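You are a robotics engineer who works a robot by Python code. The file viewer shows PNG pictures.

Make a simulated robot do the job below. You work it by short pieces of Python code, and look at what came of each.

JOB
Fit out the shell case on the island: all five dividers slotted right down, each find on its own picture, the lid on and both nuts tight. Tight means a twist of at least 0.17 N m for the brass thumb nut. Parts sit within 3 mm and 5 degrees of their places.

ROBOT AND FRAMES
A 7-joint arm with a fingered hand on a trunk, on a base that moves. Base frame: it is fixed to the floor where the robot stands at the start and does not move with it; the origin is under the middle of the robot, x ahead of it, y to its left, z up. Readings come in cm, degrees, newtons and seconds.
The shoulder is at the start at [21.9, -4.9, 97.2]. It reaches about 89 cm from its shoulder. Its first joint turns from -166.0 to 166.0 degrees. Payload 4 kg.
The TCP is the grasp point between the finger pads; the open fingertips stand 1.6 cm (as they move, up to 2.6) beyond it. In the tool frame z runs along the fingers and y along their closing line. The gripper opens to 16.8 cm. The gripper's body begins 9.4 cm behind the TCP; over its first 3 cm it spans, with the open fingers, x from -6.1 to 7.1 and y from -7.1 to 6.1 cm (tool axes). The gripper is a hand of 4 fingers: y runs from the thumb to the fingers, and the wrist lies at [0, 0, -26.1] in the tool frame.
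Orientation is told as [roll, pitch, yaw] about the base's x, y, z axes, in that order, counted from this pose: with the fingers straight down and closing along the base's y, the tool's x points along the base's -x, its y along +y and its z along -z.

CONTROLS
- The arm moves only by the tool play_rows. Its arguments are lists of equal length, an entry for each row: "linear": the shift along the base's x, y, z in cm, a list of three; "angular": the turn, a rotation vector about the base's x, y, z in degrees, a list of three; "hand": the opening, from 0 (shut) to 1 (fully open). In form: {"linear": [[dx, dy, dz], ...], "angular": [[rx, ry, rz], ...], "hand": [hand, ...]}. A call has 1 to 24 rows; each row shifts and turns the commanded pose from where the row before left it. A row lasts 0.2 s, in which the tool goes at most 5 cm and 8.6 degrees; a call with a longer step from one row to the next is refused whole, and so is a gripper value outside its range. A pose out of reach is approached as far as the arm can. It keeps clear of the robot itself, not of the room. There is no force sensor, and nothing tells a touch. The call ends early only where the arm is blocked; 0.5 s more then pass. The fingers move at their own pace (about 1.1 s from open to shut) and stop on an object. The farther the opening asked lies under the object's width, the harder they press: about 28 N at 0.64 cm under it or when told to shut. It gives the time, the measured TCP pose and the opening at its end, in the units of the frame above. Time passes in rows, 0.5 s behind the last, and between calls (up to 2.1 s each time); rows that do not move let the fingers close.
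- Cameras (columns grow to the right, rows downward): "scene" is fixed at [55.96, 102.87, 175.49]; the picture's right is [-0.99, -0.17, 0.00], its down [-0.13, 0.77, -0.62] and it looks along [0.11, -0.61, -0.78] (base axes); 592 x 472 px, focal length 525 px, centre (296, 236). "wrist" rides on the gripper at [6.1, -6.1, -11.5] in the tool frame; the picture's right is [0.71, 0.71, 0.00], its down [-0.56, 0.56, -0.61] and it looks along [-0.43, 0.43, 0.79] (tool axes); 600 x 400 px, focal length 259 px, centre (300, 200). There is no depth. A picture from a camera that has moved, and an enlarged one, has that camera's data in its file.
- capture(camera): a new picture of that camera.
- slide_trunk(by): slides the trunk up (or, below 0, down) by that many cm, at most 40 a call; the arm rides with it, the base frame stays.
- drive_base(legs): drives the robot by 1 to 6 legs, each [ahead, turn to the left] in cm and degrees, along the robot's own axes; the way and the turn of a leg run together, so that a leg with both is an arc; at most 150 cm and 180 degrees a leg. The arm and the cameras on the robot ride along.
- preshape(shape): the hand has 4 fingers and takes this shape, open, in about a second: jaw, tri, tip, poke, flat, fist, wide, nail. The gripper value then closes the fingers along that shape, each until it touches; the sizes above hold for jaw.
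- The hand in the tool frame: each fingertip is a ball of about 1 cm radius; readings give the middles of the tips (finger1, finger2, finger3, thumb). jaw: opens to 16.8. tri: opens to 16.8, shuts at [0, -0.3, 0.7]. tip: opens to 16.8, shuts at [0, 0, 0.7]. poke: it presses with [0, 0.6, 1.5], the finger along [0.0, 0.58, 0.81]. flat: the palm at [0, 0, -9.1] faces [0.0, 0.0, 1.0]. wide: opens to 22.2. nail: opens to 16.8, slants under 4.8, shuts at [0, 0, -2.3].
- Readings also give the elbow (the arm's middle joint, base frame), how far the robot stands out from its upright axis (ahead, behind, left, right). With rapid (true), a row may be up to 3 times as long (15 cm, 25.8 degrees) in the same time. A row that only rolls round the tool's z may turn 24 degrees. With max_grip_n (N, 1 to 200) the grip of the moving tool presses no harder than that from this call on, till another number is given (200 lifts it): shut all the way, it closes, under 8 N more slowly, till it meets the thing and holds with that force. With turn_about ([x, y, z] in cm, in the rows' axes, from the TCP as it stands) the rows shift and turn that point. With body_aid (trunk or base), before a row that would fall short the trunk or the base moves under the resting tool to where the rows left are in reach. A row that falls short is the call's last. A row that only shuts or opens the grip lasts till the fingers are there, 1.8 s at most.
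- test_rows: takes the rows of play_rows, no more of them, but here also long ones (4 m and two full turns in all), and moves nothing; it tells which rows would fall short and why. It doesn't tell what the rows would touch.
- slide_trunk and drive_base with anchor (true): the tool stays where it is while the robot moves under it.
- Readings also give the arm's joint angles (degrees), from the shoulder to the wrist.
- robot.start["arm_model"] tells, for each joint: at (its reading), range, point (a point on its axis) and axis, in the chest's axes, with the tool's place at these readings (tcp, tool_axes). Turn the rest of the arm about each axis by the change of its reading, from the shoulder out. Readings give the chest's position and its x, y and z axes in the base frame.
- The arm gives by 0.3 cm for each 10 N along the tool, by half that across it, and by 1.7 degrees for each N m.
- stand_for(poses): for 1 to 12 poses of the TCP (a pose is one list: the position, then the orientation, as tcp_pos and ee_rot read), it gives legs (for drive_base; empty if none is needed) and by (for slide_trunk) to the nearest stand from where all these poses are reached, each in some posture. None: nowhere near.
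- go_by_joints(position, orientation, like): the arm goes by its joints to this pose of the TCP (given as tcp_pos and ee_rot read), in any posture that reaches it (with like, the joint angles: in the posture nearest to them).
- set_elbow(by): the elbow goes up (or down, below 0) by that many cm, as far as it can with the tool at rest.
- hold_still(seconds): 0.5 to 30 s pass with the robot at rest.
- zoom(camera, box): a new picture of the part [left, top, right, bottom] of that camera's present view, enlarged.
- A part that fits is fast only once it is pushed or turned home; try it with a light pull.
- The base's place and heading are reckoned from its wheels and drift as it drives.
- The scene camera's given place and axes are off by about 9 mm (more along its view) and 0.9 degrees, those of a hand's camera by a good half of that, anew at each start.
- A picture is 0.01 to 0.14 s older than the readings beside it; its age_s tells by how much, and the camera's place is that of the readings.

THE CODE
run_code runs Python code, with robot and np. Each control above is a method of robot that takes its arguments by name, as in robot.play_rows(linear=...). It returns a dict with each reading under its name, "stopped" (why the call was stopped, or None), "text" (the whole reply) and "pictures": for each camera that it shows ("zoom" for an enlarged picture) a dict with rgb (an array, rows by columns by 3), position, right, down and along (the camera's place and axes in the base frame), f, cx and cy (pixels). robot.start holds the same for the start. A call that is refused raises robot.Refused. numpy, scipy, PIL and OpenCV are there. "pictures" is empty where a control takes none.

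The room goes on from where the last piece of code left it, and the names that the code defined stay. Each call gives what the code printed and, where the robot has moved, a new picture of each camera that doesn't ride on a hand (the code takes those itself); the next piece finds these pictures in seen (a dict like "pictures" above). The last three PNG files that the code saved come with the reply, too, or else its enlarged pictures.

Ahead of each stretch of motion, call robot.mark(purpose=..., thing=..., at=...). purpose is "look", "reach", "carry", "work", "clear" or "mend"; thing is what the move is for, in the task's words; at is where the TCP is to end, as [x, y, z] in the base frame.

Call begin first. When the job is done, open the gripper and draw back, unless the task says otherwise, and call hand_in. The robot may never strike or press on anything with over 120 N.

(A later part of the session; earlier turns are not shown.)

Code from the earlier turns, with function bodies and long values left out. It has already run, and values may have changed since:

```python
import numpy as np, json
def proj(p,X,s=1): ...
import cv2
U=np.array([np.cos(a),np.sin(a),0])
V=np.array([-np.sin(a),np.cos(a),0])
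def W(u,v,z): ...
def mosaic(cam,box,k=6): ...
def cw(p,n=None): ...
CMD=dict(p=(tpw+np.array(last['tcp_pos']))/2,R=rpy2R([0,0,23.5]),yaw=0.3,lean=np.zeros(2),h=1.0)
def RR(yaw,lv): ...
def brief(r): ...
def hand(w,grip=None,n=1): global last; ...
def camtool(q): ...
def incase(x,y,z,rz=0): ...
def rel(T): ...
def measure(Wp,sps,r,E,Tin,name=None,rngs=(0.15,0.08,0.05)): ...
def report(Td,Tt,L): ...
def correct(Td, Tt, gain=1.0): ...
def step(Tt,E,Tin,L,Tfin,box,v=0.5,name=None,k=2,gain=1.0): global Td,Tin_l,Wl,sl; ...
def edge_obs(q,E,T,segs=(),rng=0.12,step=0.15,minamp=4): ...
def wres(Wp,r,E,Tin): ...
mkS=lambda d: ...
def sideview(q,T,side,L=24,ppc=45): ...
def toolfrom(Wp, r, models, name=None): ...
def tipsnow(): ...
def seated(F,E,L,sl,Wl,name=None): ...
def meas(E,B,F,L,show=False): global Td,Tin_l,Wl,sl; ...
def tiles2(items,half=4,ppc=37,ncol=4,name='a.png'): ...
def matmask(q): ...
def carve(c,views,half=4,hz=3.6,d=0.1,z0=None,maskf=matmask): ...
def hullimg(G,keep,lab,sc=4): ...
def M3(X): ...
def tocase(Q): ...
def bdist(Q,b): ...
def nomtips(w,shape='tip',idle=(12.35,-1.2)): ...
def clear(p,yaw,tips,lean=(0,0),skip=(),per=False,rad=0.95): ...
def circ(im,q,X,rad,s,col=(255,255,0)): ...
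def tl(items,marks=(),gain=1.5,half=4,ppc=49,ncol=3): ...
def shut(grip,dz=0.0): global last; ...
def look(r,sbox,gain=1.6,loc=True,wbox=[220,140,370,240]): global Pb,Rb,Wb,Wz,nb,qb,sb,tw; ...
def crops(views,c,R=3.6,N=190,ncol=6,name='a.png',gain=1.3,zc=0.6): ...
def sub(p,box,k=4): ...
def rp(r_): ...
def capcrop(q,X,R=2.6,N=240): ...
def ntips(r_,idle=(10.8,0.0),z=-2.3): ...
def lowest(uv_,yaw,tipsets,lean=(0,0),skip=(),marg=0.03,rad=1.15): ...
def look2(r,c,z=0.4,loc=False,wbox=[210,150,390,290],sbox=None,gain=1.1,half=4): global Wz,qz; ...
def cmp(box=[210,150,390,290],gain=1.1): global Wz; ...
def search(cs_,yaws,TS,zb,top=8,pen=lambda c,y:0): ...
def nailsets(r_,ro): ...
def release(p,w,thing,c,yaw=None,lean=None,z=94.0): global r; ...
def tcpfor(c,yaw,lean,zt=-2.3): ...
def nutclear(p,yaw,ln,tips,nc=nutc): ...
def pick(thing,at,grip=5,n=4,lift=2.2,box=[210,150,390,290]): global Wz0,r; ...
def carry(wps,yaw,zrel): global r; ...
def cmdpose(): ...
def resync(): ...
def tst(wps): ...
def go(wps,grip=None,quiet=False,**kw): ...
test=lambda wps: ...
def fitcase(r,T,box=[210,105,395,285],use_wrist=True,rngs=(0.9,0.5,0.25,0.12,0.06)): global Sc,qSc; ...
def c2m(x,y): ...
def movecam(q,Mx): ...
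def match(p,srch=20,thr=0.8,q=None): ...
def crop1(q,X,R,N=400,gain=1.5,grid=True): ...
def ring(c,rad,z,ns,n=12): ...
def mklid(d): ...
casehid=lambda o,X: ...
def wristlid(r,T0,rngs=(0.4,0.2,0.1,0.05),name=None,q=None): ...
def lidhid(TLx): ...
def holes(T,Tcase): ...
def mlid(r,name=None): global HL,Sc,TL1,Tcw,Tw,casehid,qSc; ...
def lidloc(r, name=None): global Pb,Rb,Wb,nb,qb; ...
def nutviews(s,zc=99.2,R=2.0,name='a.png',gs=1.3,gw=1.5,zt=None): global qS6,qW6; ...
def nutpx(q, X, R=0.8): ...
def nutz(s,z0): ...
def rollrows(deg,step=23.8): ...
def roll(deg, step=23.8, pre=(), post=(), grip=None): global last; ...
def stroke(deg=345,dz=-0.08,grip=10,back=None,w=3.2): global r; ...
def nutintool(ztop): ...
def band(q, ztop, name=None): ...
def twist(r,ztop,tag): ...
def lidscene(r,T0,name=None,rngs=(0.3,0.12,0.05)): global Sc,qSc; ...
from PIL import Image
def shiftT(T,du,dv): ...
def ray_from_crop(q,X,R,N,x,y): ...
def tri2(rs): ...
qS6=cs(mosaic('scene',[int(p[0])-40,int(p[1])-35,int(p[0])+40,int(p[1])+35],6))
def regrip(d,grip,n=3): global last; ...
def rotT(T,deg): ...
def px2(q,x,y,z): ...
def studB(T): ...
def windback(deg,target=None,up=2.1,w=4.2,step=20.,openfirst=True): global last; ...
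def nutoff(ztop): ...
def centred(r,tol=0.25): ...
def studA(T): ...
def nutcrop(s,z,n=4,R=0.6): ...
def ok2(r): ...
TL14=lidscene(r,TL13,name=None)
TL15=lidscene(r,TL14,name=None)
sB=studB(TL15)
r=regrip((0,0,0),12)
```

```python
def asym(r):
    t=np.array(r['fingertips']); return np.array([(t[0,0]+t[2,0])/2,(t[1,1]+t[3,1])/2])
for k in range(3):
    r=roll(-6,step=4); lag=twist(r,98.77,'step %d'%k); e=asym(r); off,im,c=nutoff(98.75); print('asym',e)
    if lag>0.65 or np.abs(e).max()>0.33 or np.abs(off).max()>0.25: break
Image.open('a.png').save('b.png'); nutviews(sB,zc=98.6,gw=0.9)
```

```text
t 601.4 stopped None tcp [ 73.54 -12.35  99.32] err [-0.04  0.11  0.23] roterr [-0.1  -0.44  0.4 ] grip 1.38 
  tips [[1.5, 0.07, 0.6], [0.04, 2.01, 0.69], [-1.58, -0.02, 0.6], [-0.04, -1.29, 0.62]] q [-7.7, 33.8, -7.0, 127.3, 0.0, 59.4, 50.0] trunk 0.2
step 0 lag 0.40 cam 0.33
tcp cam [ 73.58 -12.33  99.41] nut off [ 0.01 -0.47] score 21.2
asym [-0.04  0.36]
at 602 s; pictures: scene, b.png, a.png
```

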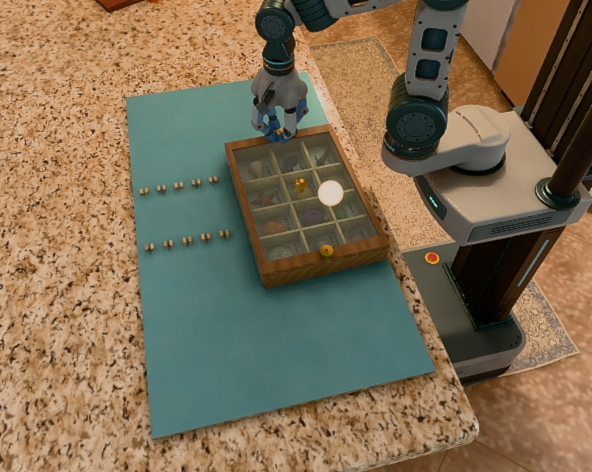

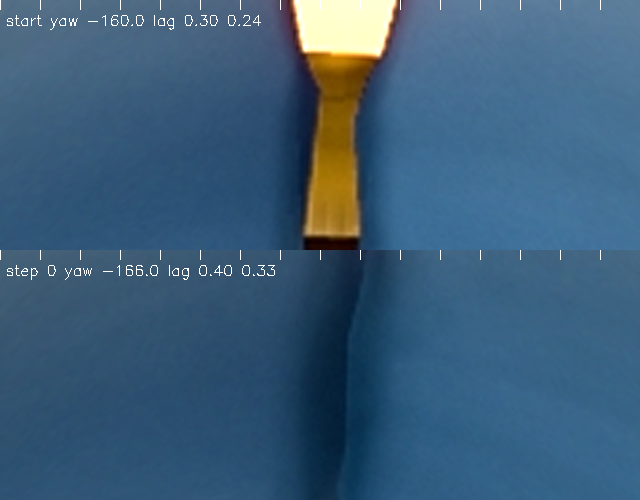

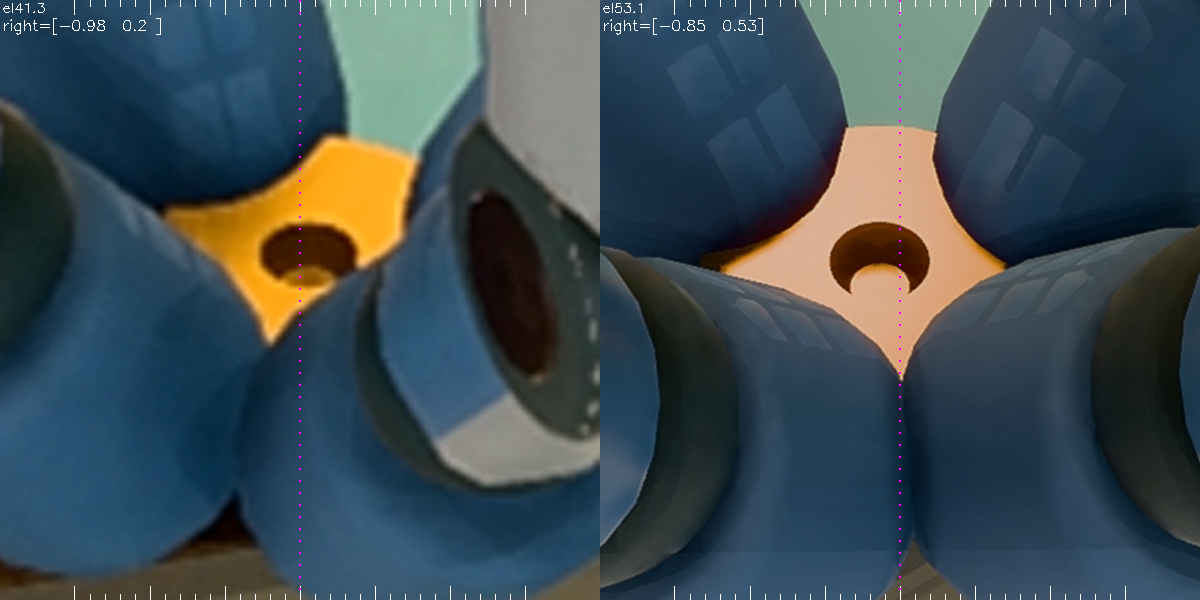

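```python
robot.mark(purpose='mend',thing='second brass thumb nut (uneven grip)',at=W(73.6,-12.8,99.6).tolist())
r=robot.play_rows(linear=[[0,0,0.15],[0,0,0],W(0,-0.15,0.25).tolist(),W(0,-0.15,0.15).tolist(),[0,0,0]],angular=[[0,0,0],[0,0,0],[0,0,5],[0,0,8],[0,0,6]],hand=[3.7/16.8]*5)
CMD['yaw']+=19; CMD['R']=RR(CMD['yaw'],CMD['lean']); CMD['p']=CMD['p']+W(0,-0.3,0.55); CMD['h']=3.7/16.8; last=r; brief(r)
TL16=lidscene(r,shiftT(TL15,0,-0.3),name=None); sB=studB(TL16); print(sB)
off,im,c=nutoff(98.77)
nutviews(sB,zc=98.6,gw=1.2); nutz(sB,98.75); print(M3(CMD['p']),CMD['yaw']); qW_open0=qW6; qS_open0=qS6
```

```text
t 603.5 stopped None tcp [ 73.42 -12.95  99.91] err [-0.17 -0.19  0.27] roterr [ 0.11 -0.17  0.4 ] grip 3.82 
  tips [[2.84, -0.05, 0.6], [-0.01, 2.8, 0.68], [-2.79, 0.05, 0.59], [-0.03, -2.76, 0.55]] q [-4.4, 29.9, -8.0, 127.4, -0.2, 60.4, 31.7] trunk 0.2
fit dx [ 0.07  0.06 -0.   -0.   -0.    0.25] sd [0.005, 0.003, 0.003, 0.01, 0.009, 0.016] n [1336] med [0.014]
pos [72.746, 3.366, 97.47] yaw 92.18 x-slope -0.11 y-slope 0.01
[ 73.45 -12.94]
tcp cam [ 73.41 -12.84  99.86] nut off [ 0.01 -0.1 ] score 23.4
nut side 0.054 top z 98.737
[ 73.58 -12.76  99.64] -147.0
at 604 s; pictures: scene, a.png
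```

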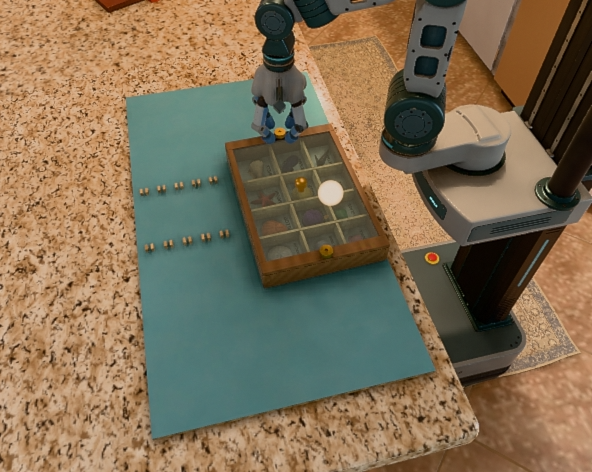

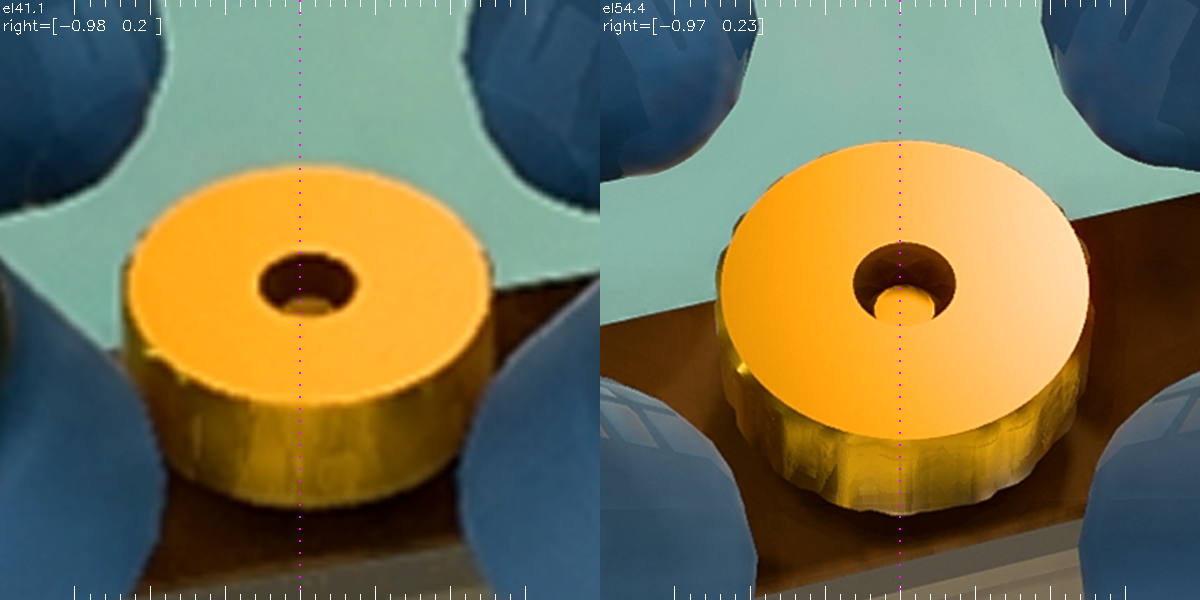

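```python
robot.mark(purpose='work',thing='second brass thumb nut',at=W(73.59,-12.82,99.22).tolist())
r=go([dict(d=(0.01,-0.06,-0.42),v=0.3)])
r=hand(0,grip=7,n=4); ok=ok2(r)
BANDS=[]; twist(r,98.77,'7N'); off,im,c=nutoff(98.75)
Image.open('a.png').save('b.png'); nutviews(sB,zc=98.6,gw=1.2)
```

```text
t 604.2 stopped None tcp [ 73.47 -12.73  99.55] err [-0.12  0.08  0.33] roterr [ 0.05 -0.08  0.2 ] grip 3.85 
  tips [[2.84, -0.05, 0.6], [-0.01, 2.8, 0.68], [-2.79, 0.05, 0.59], [-0.03, -2.76, 0.55]] q [-4.4, 29.9, -7.5, 127.7, -0.2, 59.7, 31.9] trunk 0.2
t 605.8 stopped None tcp [ 73.5  -12.76  99.51] err [-0.1   0.06  0.29] roterr [ 0.03 -0.22  0.2 ] grip 1.97 
  tips [[1.75, -0.01, 0.57], [-0.02, 1.84, 0.68], [-1.86, 0.0, 0.45], [-0.01, -1.79, 0.67]] q [-4.4, 29.9, -7.5, 127.8, -0.2, 59.6, 31.9] trunk 0.2
grip off [-0.06  0.03] ok True
7N lag 0.20 cam 0.15
tcp cam [ 73.6  -12.86  99.49] nut off [-0.07 -0.1 ] score 22.9
at 606 s; pictures: scene, b.png, a.png
```

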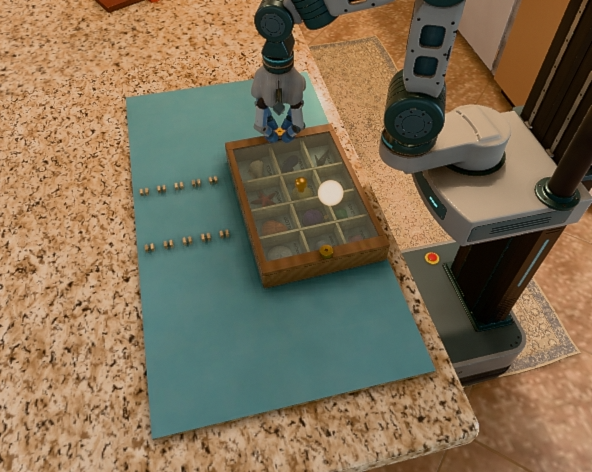

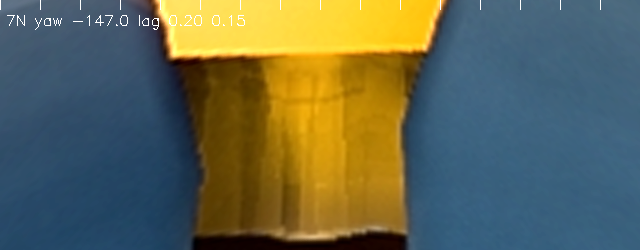

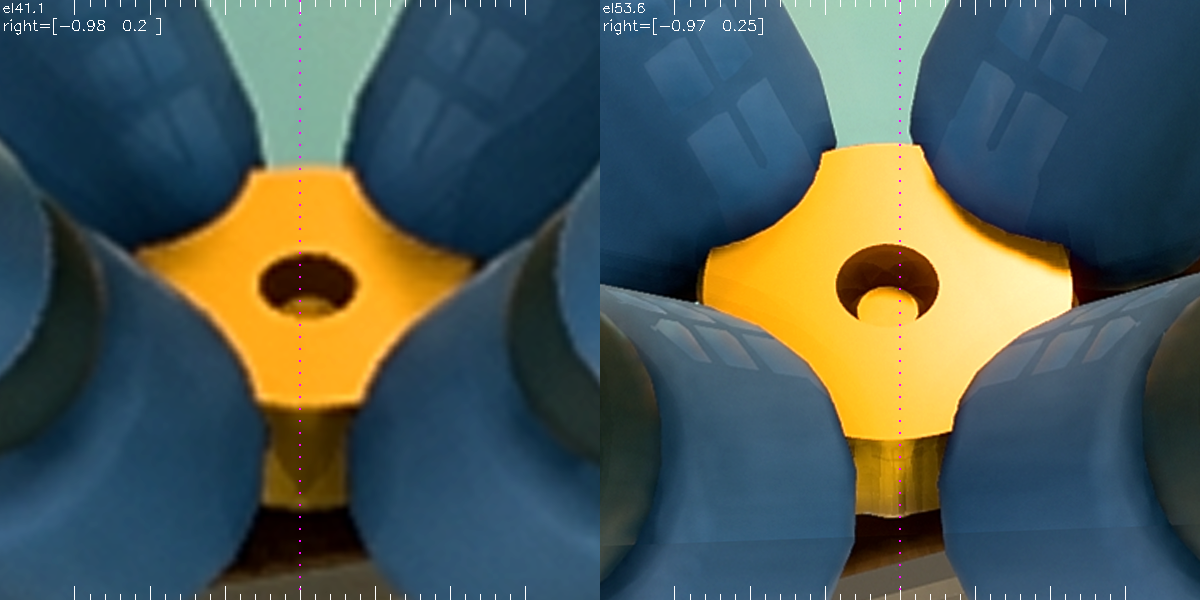

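```python
r=roll(-8,step=4,pre=[(-0.1,0)],grip=9); ok=ok2(r); lag=twist(r,98.77,'9N'); off,im,c=nutoff(98.75)
```

```text
t 606.9 stopped None tcp [ 73.67 -12.99  99.35] err [ 0.07 -0.18  0.23] roterr [-0.1  -0.27  0.2 ] grip 2.07 
  tips [[1.6, 0.05, 0.53], [-0.01, 1.46, 0.53], [-1.67, -0.08, 0.47], [0.07, -1.7, 0.45]] q [-5.5, 31.5, -7.1, 127.6, -0.1, 59.2, 39.1] trunk 0.2
grip off [-0.03 -0.12] ok False
9N lag 0.20 cam 0.24
tcp cam [ 73.51 -12.88  99.23] nut off [-0.01  0.07] score 21.9
at 607 s; pictures: scene, a.png
```

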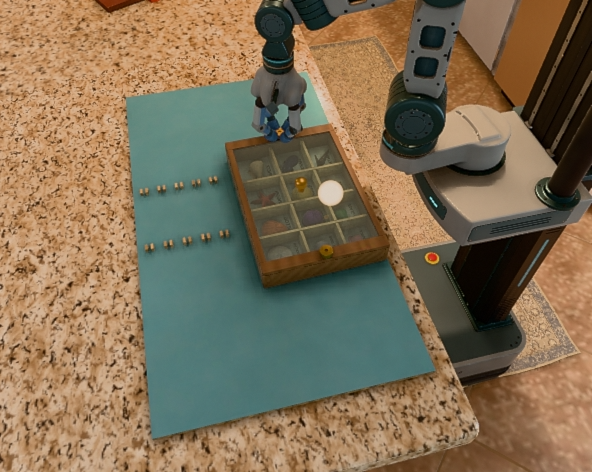

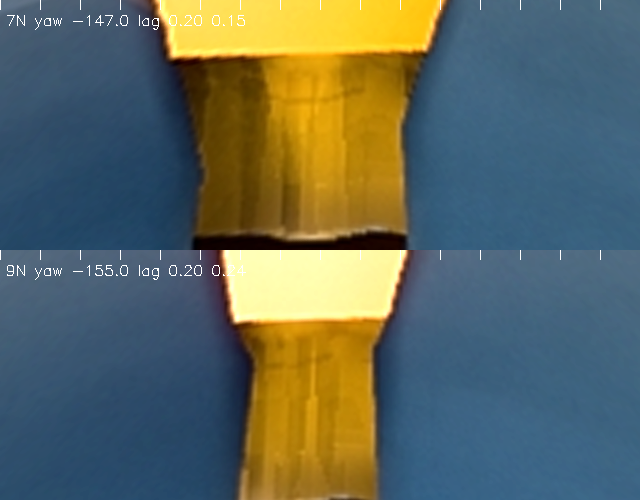

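```python
def twist2(r,tag,ztop=98.75):
    lag=twist(r,ztop-0.1,tag); off,im,c=nutoff(ztop); e=asym(r); print('asym',e); return lag,off,e
for k in range(2):
    r=roll(-10,step=5); lag,off,e=twist2(r,'9N %d'%k)
    if lag>0.65 or np.abs(e).max()>0.3 or np.abs(off).max()>0.28 or r['grip_width']<1.1: break
Image.open('a.png').save('b.png'); nutviews(sB,zc=98.6,gw=1.2)
```

```text
t 607.8 stopped None tcp [ 73.66 -12.93  99.36] err [ 0.07 -0.12  0.24] roterr [ 0.05 -0.19  0.4 ] grip 2.07 
  tips [[1.6, 0.05, 0.53], [-0.01, 1.58, 0.55], [-1.67, -0.08, 0.47], [0.07, -1.7, 0.45]] q [-6.9, 33.6, -6.7, 127.2, -0.1, 59.3, 48.4] trunk 0.2
9N 0 lag 0.40 cam 0.43
tcp cam [ 73.53 -12.86  99.23] nut off [-0.01  0.06] score 21.8
asym [-0.03 -0.06]
t 608.6 stopped None tcp [ 73.65 -12.94  99.35] err [ 0.05 -0.12  0.23] roterr [ 0.02 -0.2   0.2 ] grip 2.08 
  tips [[1.74, 0.03, 0.47], [-0.01, 1.58, 0.55], [-1.67, -0.08, 0.47], [0.07, -1.7, 0.45]] q [-8.2, 35.6, -6.1, 126.7, -0.2, 59.3, 57.9] trunk 0.2
9N 1 lag 0.20 cam 0.21
tcp cam [ 73.51 -12.76  99.31] nut off [-0.03  0.03] score 24.6
asym [ 0.04 -0.06]
at 609 s; pictures: scene, b.png, a.png
```

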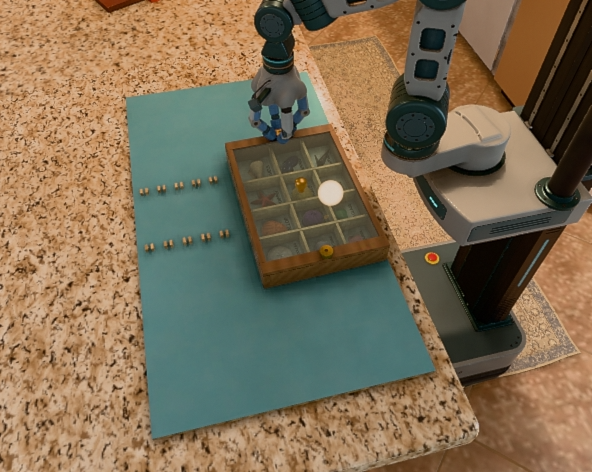

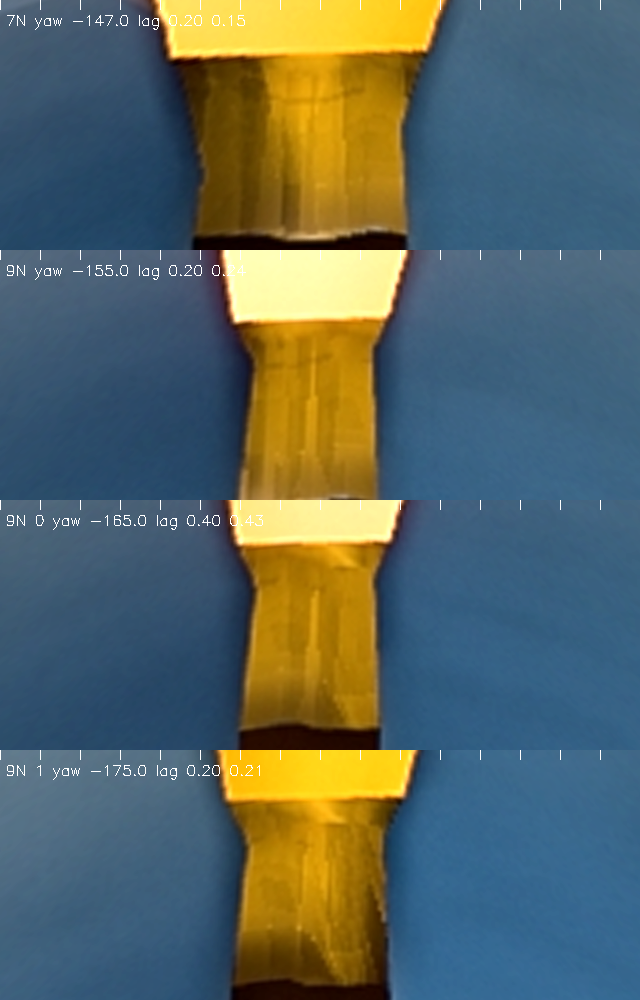

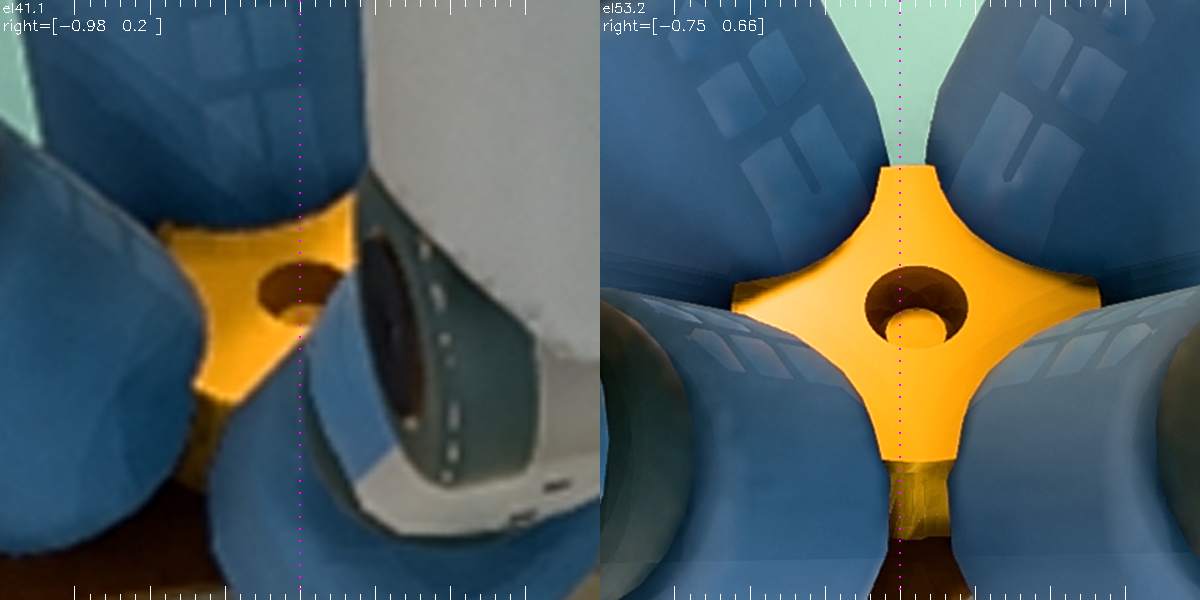

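```python
BANDS=BANDS[-1:]
for k in range(3):
    r=roll(-10,step=5); lag,off,e=twist2(r,'9N %d'%(k+2))
    if lag>0.65 or np.abs(e).max()>0.3 or np.abs(off).max()>0.28 or r['grip_width']<1.1: break
im=np.vstack([np.clip((b/255.)**0.7*255,0,255).astype(np.uint8) for b in BANDS[-4:]]); Image.fromarray(im).save('b.png'); nutviews(sB,zc=98.6,gw=1.2)
```

```text
t 609.5 stopped None tcp [ 73.7  -12.95  99.37] err [ 0.1  -0.13  0.25] roterr [-0.01 -0.1   0.2 ] grip 2.04 
  tips [[1.61, -0.03, 0.43], [0.03, 1.51, 0.52], [-1.65, 0.0, 0.48], [0.07, -1.7, 0.45]] q [-9.5, 37.5, -5.7, 126.1, -0.1, 59.3, 67.3] trunk 0.2
9N 2 lag 0.20 cam 0.22
tcp cam [ 73.65 -12.92  99.4 ] nut off [-0.12  0.04] score 25.0
asym [-0.02 -0.09]
t 610.6 stopped None tcp [ 73.46 -12.83  99.31] err [-0.14 -0.01  0.19] roterr [ 0.07 -0.12  0.1 ] grip 2.04 
  tips [[1.61, -0.03, 0.43], [0.03, 1.51, 0.52], [-1.65, 0.0, 0.48], [0.07, -1.7, 0.45]] q [-10.8, 39.3, -5.1, 125.6, -0.1, 59.5, 76.8] trunk 0.2
9N 3 lag 0.10 cam 0.11
tcp cam [ 73.44 -12.79  99.3 ] nut off [-0.04  0.07] score 25.0
asym [-0.02 -0.09]
t 611.6 stopped None tcp [ 73.46 -12.85  99.34] err [-0.14 -0.03  0.22] roterr [-0.04 -0.09 -0.  ] grip 2.07 
  tips [[1.61, -0.03, 0.43], [0.03, 1.51, 0.52], [-1.53, -0.02, 0.5], [0.07, -1.7, 0.45]] q [-12.0, 41.3, -4.7, 125.1, -0.3, 59.6, 86.3] trunk 0.2
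9N 4 lag -0.00 cam -0.00
tcp cam [ 73.37 -12.83  99.21] nut off [0.07 0.14] score 25.0
asym [ 0.04 -0.09]
at 612 s; pictures: scene, b.png, a.png
```

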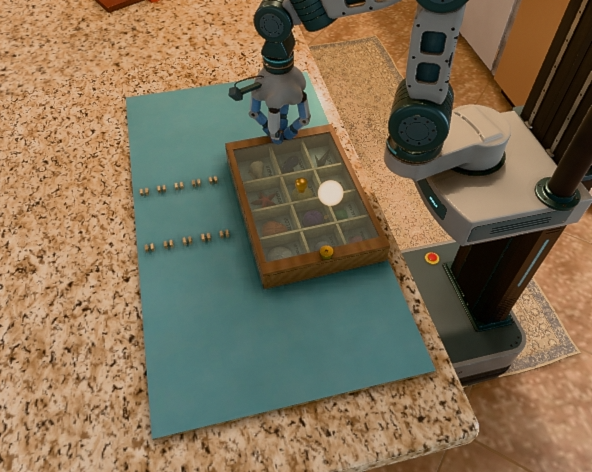

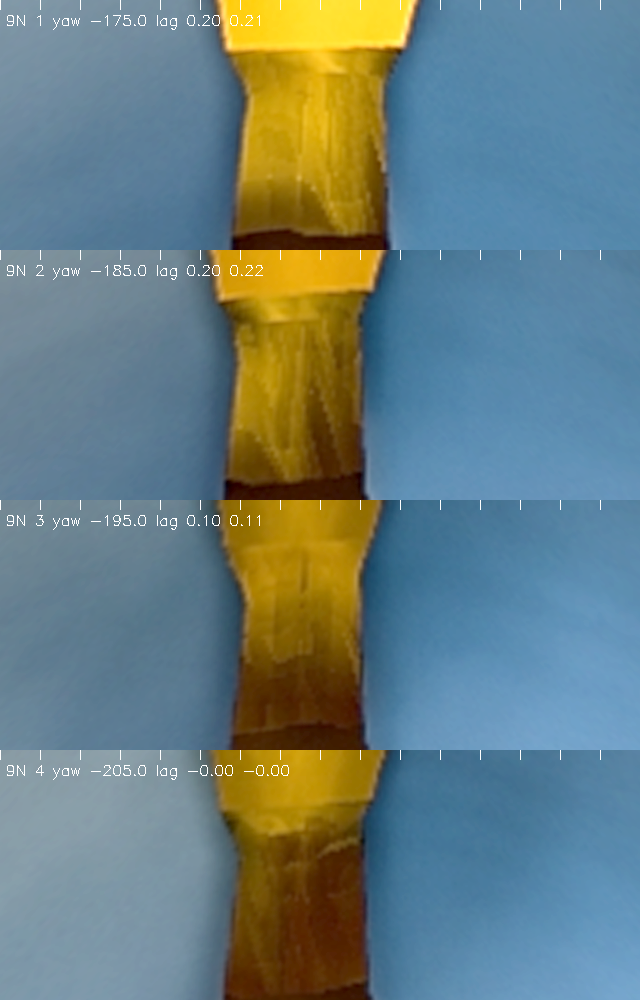

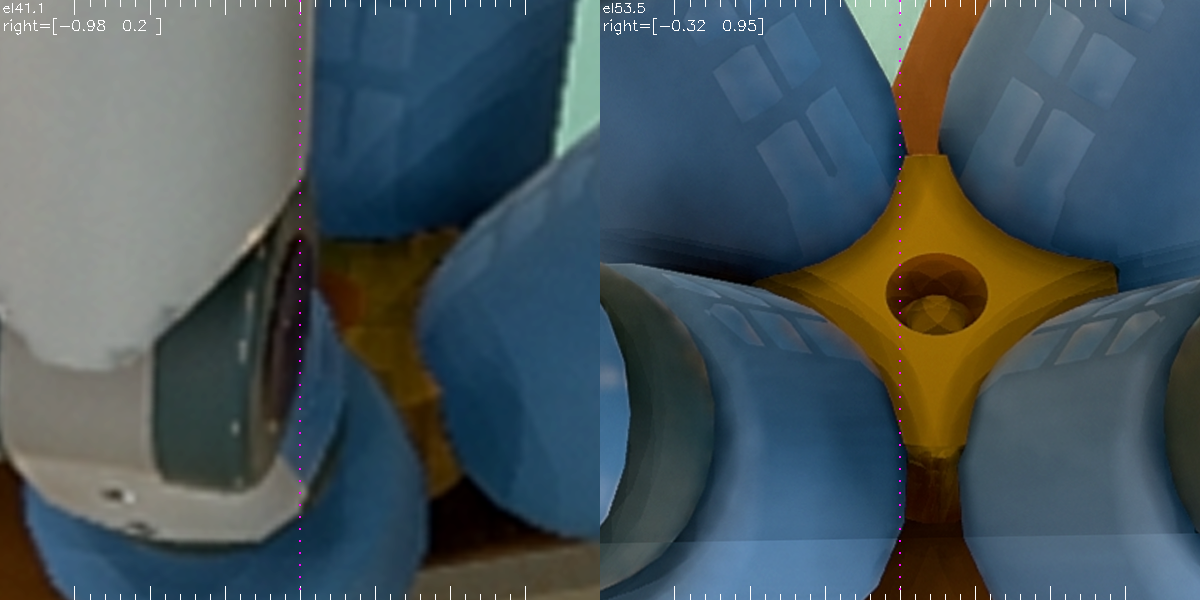

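```python
Wref=mosaic('wrist',[0,0,600,400],2); Image.fromarray(Wref['rgb']).save('w.png')
```

```text
at 612 s; pictures: w.png
```

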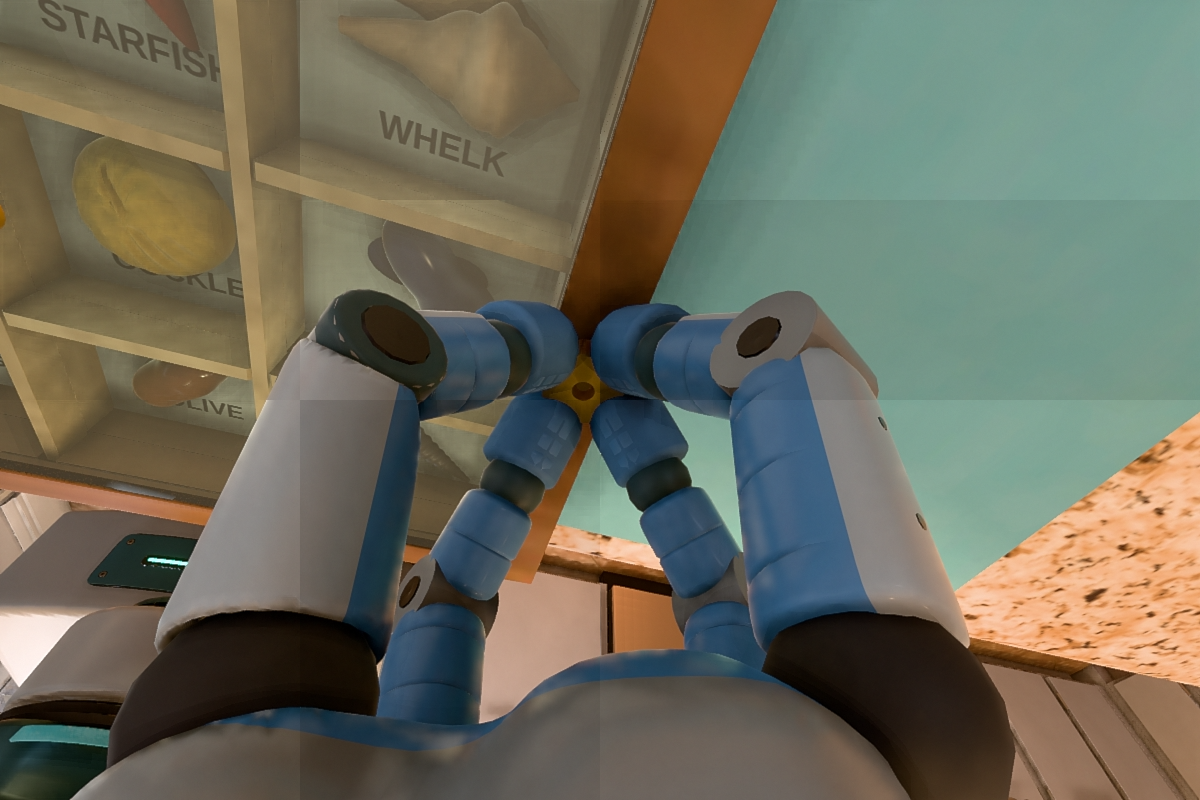

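```python
from scipy.ndimage import gaussian_filter1d
def yawimg(r,T0,tag='',show=False):
    T=lidscene(r,T0,name=None,rngs=(0.4,0.15,0.05))
    q=cw(mosaic('wrist',[150,0,450,330],4)); P_,R_=camtool(q)
    c=M3(T[1])[:2]; y=M3(T[0][:,0])[:2]; y=y/np.linalg.norm(y); y=y*np.sign(y[1]); x=np.array([y[1],-y[0]])
    ss=np.arange(-11.5,11.5,0.05); tt=np.arange(-0.6,0.6,0.005)
    G=c+ss[:,None,None]*x+(-17.43+tt[None,:,None])*y; X=G[...,0:1]*U+G[...,1:2]*V; X[...,2]=97.47
    px=proj(q,X).astype(np.float32); im=cv2.remap(np.asarray(q['rgb']).astype(np.uint8),px[...,0]-.5,px[...,1]-.5,cv2.INTER_CUBIC).astype(np.float32)
    ch=(im[...,0]-im[...,1])/(im.sum(-1)+10); pts=[]
    lum=im.sum(-1); g=np.abs(gaussian_filter1d(im[...,1],3,axis=1,order=1))
    for i,s in enumerate(ss):
        k=g[i,30:-30].argmax()+30
        wood=im[i,k+20:k+30].mean(0); mat=im[i,k-30:k-20].mean(0)
        if wood[0]>1.35*wood[1] and wood[0]>1.8*wood[2] and mat[1]>1.15*mat[0] and mat[1]>0.97*mat[2]:
            w_=g[i,k-6:k+7]**2; pts.append((s,(tt[k-6:k+7]*w_).sum()/w_.sum()))
    pts=np.array(pts); m=np.ones(len(pts),bool)
    for it in range(4):
        co=np.polyfit(pts[m,0],pts[m,1],1); res=pts[:,1]-np.polyval(co,pts[:,0]); m=np.abs(res)<max(0.008,2.5*res[m].std())
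    xx=M3(R_[:,0]); lagc=(np.degrees(np.arctan2(-xx[1],-xx[0]))-CMD['yaw']+180)%360-180
    near=m&(pts[:,0]>0); con=np.polyfit(pts[near,0],pts[near,1],1)
    lag=lagc-np.degrees(co[0]); print(tag,'n',m.sum(),'span',pts[m,0].min().round(1),pts[m,0].max().round(1),'rms %.4f'%res[m].std(),'cam lag %.3f  image lag %.3f (near part only %.3f)'%(lagc,lag,lagc-np.degrees(con[0])))
    return lag,T
lagA,TL17=yawimg(r,TL16,'9N'); lagA2,_=yawimg(r,TL17,'9N again')
```

```text
fit dx [-0.18  0.   -0.   -0.   -0.    0.14] sd [0.005, 0.003, 0.003, 0.011, 0.011, 0.017] n [1373] med [0.016]
pos [72.737, 3.55, 97.472] yaw 92.03 x-slope -0.11 y-slope 0.01
9N n 225 span -7.4 9.8 rms 0.0019 cam lag -0.005  image lag 0.122 (near part only 0.142)
fit dx [-0. -0. -0. -0. -0.  0.] sd [0.005, 0.003, 0.003, 0.011, 0.01, 0.017] n [1371] med [0.017]
pos [72.738, 3.55, 97.473] yaw 92.03 x-slope -0.12 y-slope 0.01
9N again n 226 span -7.4 9.8 rms 0.0020 cam lag -0.005  image lag 0.122 (near part only 0.141)
at 612 s; pictures: 3859_zoom.png, 3860_zoom.png, 3861_zoom.png
```

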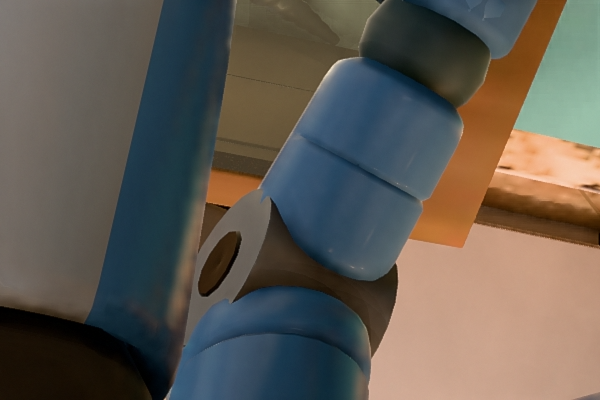

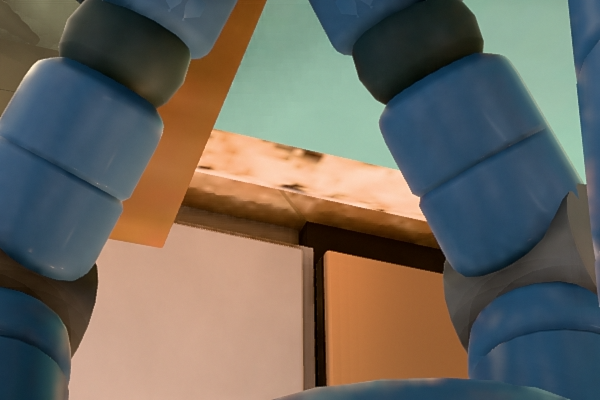

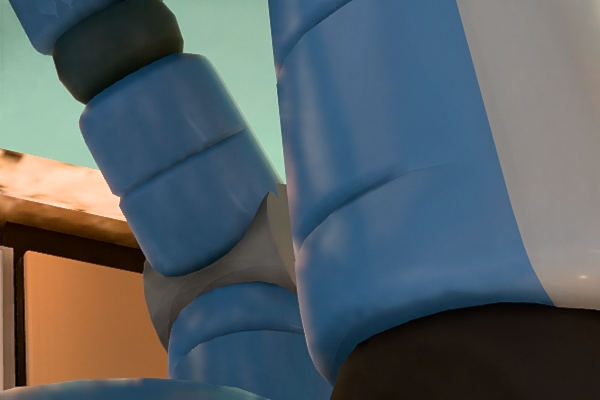

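```python
r=roll(-5,step=2.6,grip=13); lag,off,e=twist2(r,'13N'); lagB,TL18=yawimg(r,TL17,'13N')
im=np.vstack([np.clip((b/255.)**0.7*255,0,255).astype(np.uint8) for b in BANDS[-2:]]); Image.fromarray(im).save('b.png'); nutviews(sB,zc=98.6,gw=1.2)
```

```text
t 612.5 stopped None tcp [ 73.46 -12.84  99.33] err [-0.13 -0.02  0.21] roterr [ 0.26 -0.15  0.2 ] grip 1.99 
  tips [[1.52, 0.02, 0.47], [0.03, 1.51, 0.52], [-1.53, -0.02, 0.5], [-0.07, -1.58, 0.45]] q [-12.6, 42.1, -4.6, 124.9, -0.4, 59.6, 90.9] trunk 0.2
13N lag 0.20 cam 0.19
tcp cam [ 73.52 -12.74  99.26] nut off [0.01 0.12] score 25.0
asym [-0.01 -0.04]
fit dx [ 0.02  0.   -0.   -0.   -0.    0.03] sd [0.005, 0.003, 0.003, 0.012, 0.009, 0.017] n [1365] med [0.017]
pos [72.737, 3.534, 97.472] yaw 92.01 x-slope -0.12 y-slope 0.02
13N n 210 span -7.2 9.7 rms 0.0024 cam lag 0.193  image lag 0.278 (near part only 0.305)
at 612 s; pictures: scene, b.png, a.png
```

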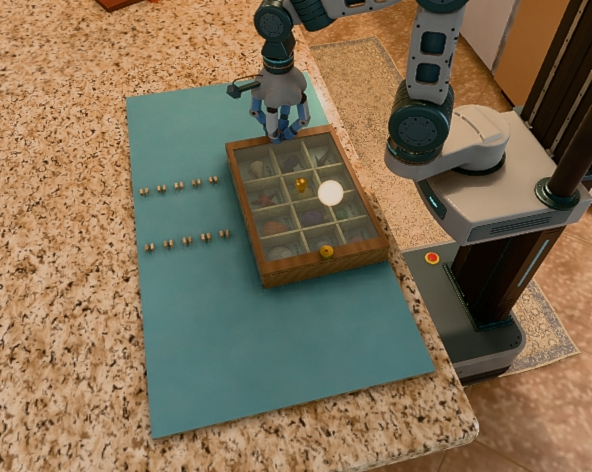

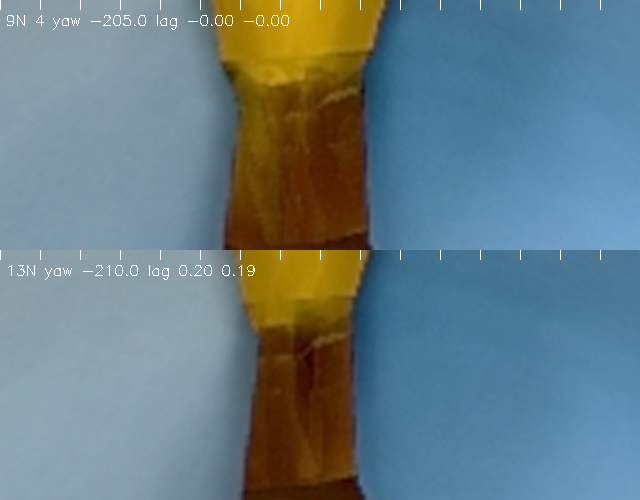

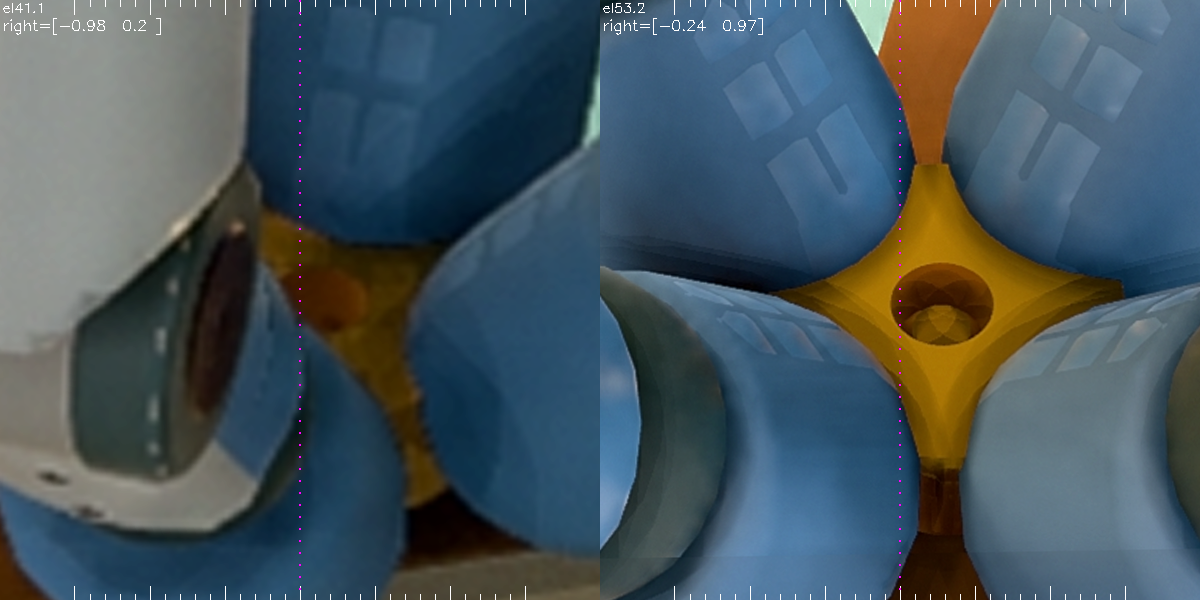

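```python
r=roll(-5,step=2.6,grip=16); lag,off,e=twist2(r,'16N'); lagC,TL19=yawimg(r,TL18,'16N')
im=np.vstack([np.clip((b/255.)**0.7*255,0,255).astype(np.uint8) for b in BANDS[-3:]]); Image.fromarray(im).save('b.png'); nutviews(sB,zc=98.6,gw=1.2)
```

```text
t 613.5 stopped None tcp [ 73.46 -12.83  99.32] err [-0.14 -0.01  0.2 ] roterr [0.  0.  0.3] grip 2.03 
  tips [[1.52, 0.02, 0.47], [0.03, 1.51, 0.52], [-1.53, -0.02, 0.5], [-0.07, -1.58, 0.45]] q [-13.3, 42.8, -4.3, 124.7, 0.1, 59.5, 95.5] trunk 0.2
16N lag 0.30 cam 0.14
tcp cam [ 73.43 -12.77  99.26] nut off [0.01 0.1 ] score 25.0
asym [-0.01 -0.04]
fit dx [ 0. -0. -0. -0. -0. -0.] sd [0.005, 0.003, 0.003, 0.01, 0.009, 0.017] n [1358] med [0.017]
pos [72.739, 3.531, 97.473] yaw 92.01 x-slope -0.12 y-slope 0.02
16N n 194 span -7.3 9.4 rms 0.0024 cam lag 0.139  image lag 0.282 (near part only 0.306)
at 613 s; pictures: scene, b.png, a.png
```

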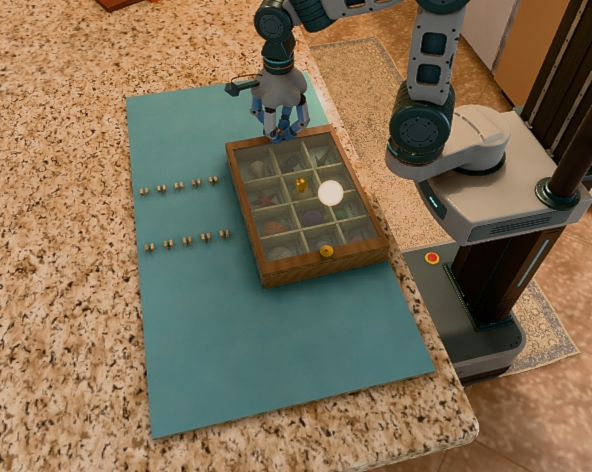

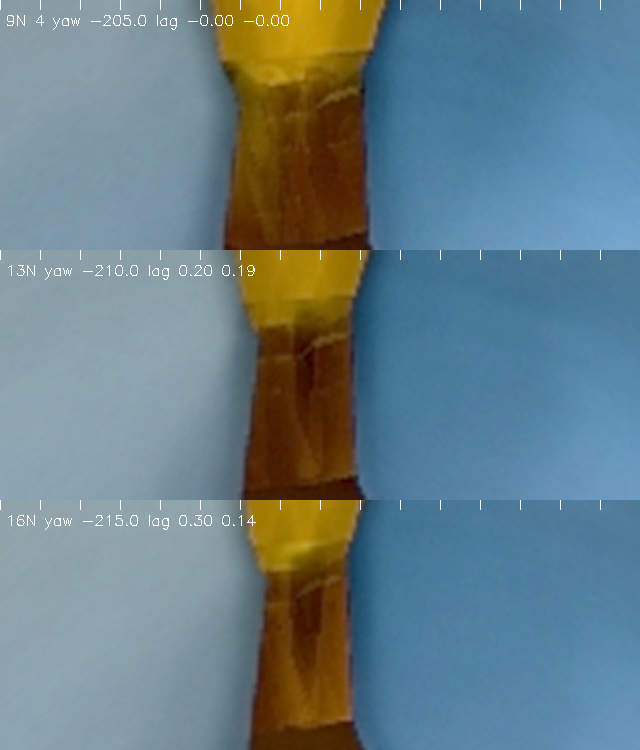

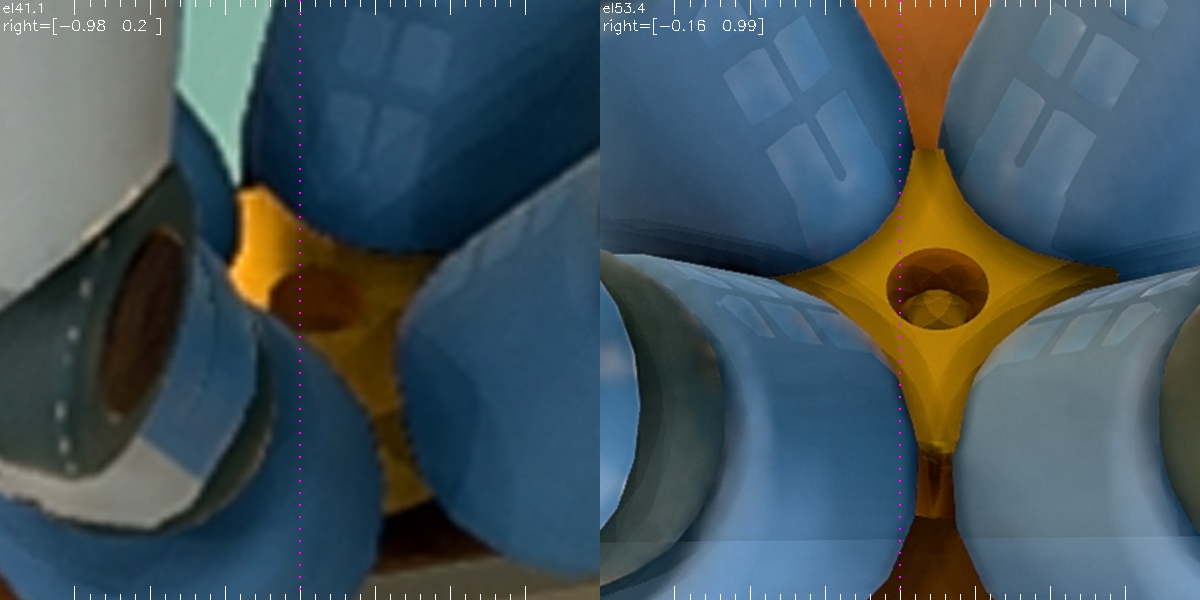

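```python
def yawimg2(r,T0,tag=''):
    T=lidscene(r,T0,name=None,rngs=(0.4,0.15,0.05))
    q=cw(mosaic('wrist',[60,0,540,330],4)); P_,R_=camtool(q)
    c=M3(T[1])[:2]; y=M3(T[0][:,0])[:2]; y=y/np.linalg.norm(y); y=y*np.sign(y[1]); x=np.array([y[1],-y[0]])
    xx=M3(R_[:,0]); lagc=(np.degrees(np.arctan2(-xx[1],-xx[0]))-CMD['yaw']+180)%360-180; out={}; ims=[]
    for nm,t0,sg in (('outer',-17.43,1),('inner',-15.035,-1)):
        ss=np.arange(-10.3,10.3,0.05); tt=np.arange(-0.6,0.6,0.005)
        G=c+ss[:,None,None]*x+(t0+sg*tt[None,:,None])*y; X=G[...,0:1]*U+G[...,1:2]*V; X[...,2]=97.47
        px=proj(q,X).astype(np.float32); im=cv2.remap(np.asarray(q['rgb']).astype(np.uint8),px[...,0]-.5,px[...,1]-.5,cv2.INTER_CUBIC).astype(np.float32); ims.append(im)
        ch=(im[...,0]-im[...,2])/(im.sum(-1)+10); g=gaussian_filter1d(ch,4,axis=1,order=1); gb=np.abs(gaussian_filter1d(im[...,2],3,axis=1,order=1)); pts=[]
        for i,s in enumerate(ss):
            k=g[i,40:-40].argmax()+40; k=k-10+gb[i,k-10:k+11].argmax()
            wood=im[i,k+16:k+28].mean(0); oth=im[i,k-28:k-16].mean(0)
            if wood[0]>1.35*wood[1] and wood[0]>1.8*wood[2] and oth[0]<1.3*oth[1] and oth[1]>0.97*oth[2] and oth.sum()>40:
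                w_=gb[i,k-6:k+7]**2; pts.append((s,sg*(tt[k-6:k+7]*w_).sum()/w_.sum()))
        if len(pts)<60: continue
        pts=np.array(pts); m=np.ones(len(pts),bool)
        for it in range(6):
            co=np.polyfit(pts[m,0],pts[m,1],1); res=pts[:,1]-np.polyval(co,pts[:,0]); m=np.abs(res)<max(0.006,2*res[m].std())
        out[nm]=lagc-np.degrees(co[0]); print(' ',tag,nm,'n',m.sum(),'span',pts[m,0].min().round(1),pts[m,0].max().round(1),'rms %.4f'%res[m].std(),'cam lag %.3f image lag %.3f'%(lagc,out[nm]))
    return out,T
o,TL19=yawimg2(r,TL19,'16N ref')
BANDS=BANDS[-1:]
for k in range(2):
    r=roll(-10,step=4); lag,off,e=twist2(r,'16N %d'%k); o,TL19=yawimg2(r,TL19,'16N %d'%k)
    if lag>0.6 or np.abs(e).max()>0.25 or np.abs(off).max()>0.28 or r['grip_width']<1.1: break
im=np.vstack([np.clip((b/255.)**0.7*255,0,255).astype(np.uint8) for b in BANDS[-3:]]); Image.fromarray(im).save('b.png'); nutviews(sB,zc=98.6,gw=1.2)
```

```text
fit dx [-0. -0. -0. -0. -0. -0.] sd [0.005, 0.003, 0.003, 0.01, 0.009, 0.017] n [1359] med [0.017]
pos [72.739, 3.532, 97.474] yaw 92.01 x-slope -0.12 y-slope 0.02
  16N ref outer n 220 span -8.8 9.5 rms 0.0018 cam lag 0.139 image lag 0.280
  16N ref inner n 161 span -9.8 9.1 rms 0.0071 cam lag 0.139 image lag 0.112
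t 614.6 stopped None tcp [ 73.44 -12.87  99.32] err [-0.16 -0.05  0.2 ] roterr [ 0.07 -0.07  0.1 ] grip 2.04 
  tips [[1.42, -0.01, 0.44], [-0.03, 1.34, 0.49], [-1.53, -0.02, 0.5], [-0.07, -1.58, 0.45]] q [-14.3, 44.6, -3.8, 124.1, -0.2, 59.6, 105.0] trunk 0.2
16N 0 lag 0.10 cam 0.16
tcp cam [ 73.63 -12.87  99.25] nut off [0.06 0.12] score 25.0
asym [-0.06 -0.12]
fit dx [ 0.01 -0.   -0.   -0.    0.    0.02] sd [0.005, 0.003, 0.004, 0.011, 0.009, 0.018] n [1351] med [0.018]
pos [72.74, 3.518, 97.475] yaw 91.99 x-slope -0.12 y-slope 0.02
  16N 0 outer n 194 span -8.5 9.4 rms 0.0019 cam lag 0.164 image lag 0.235
  16N 0 inner n 178 span -10.2 9.5 rms 0.0027 cam lag 0.164 image lag 0.224
t 616.2 stopped None tcp [ 73.5  -12.92  99.28] err [-0.09 -0.1   0.16] roterr [ 0.14 -0.02  0.5 ] grip 2.04 
  tips [[1.42, -0.01, 0.44], [0.02, 1.48, 0.48], [-1.53, -0.02, 0.5], [-0.07, -1.58, 0.45]] q [-15.4, 46.2, -3.1, 123.5, -0.3, 59.7, 114.4] trunk 0.2
16N 1 lag 0.50 cam 0.39
tcp cam [ 73.45 -12.91  99.41] nut off [-0.1   0.17] score 25.0
asym [-0.06 -0.05]
fit dx [ 0.01 -0.01 -0.   -0.   -0.    0.02] sd [0.005, 0.003, 0.003, 0.01, 0.009, 0.017] n [1350] med [0.018]
pos [72.753, 3.506, 97.475] yaw 91.97 x-slope -0.12 y-slope 0.02
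  16N 1 outer n 71 span 1.8 6.6 rms 0.0016 cam lag 0.386 image lag 0.405
  16N 1 inner n 199 span -10.3 9.7 rms 0.0021 cam lag 0.386 image lag 0.382
at 616 s; pictures: scene, b.png, a.png
```

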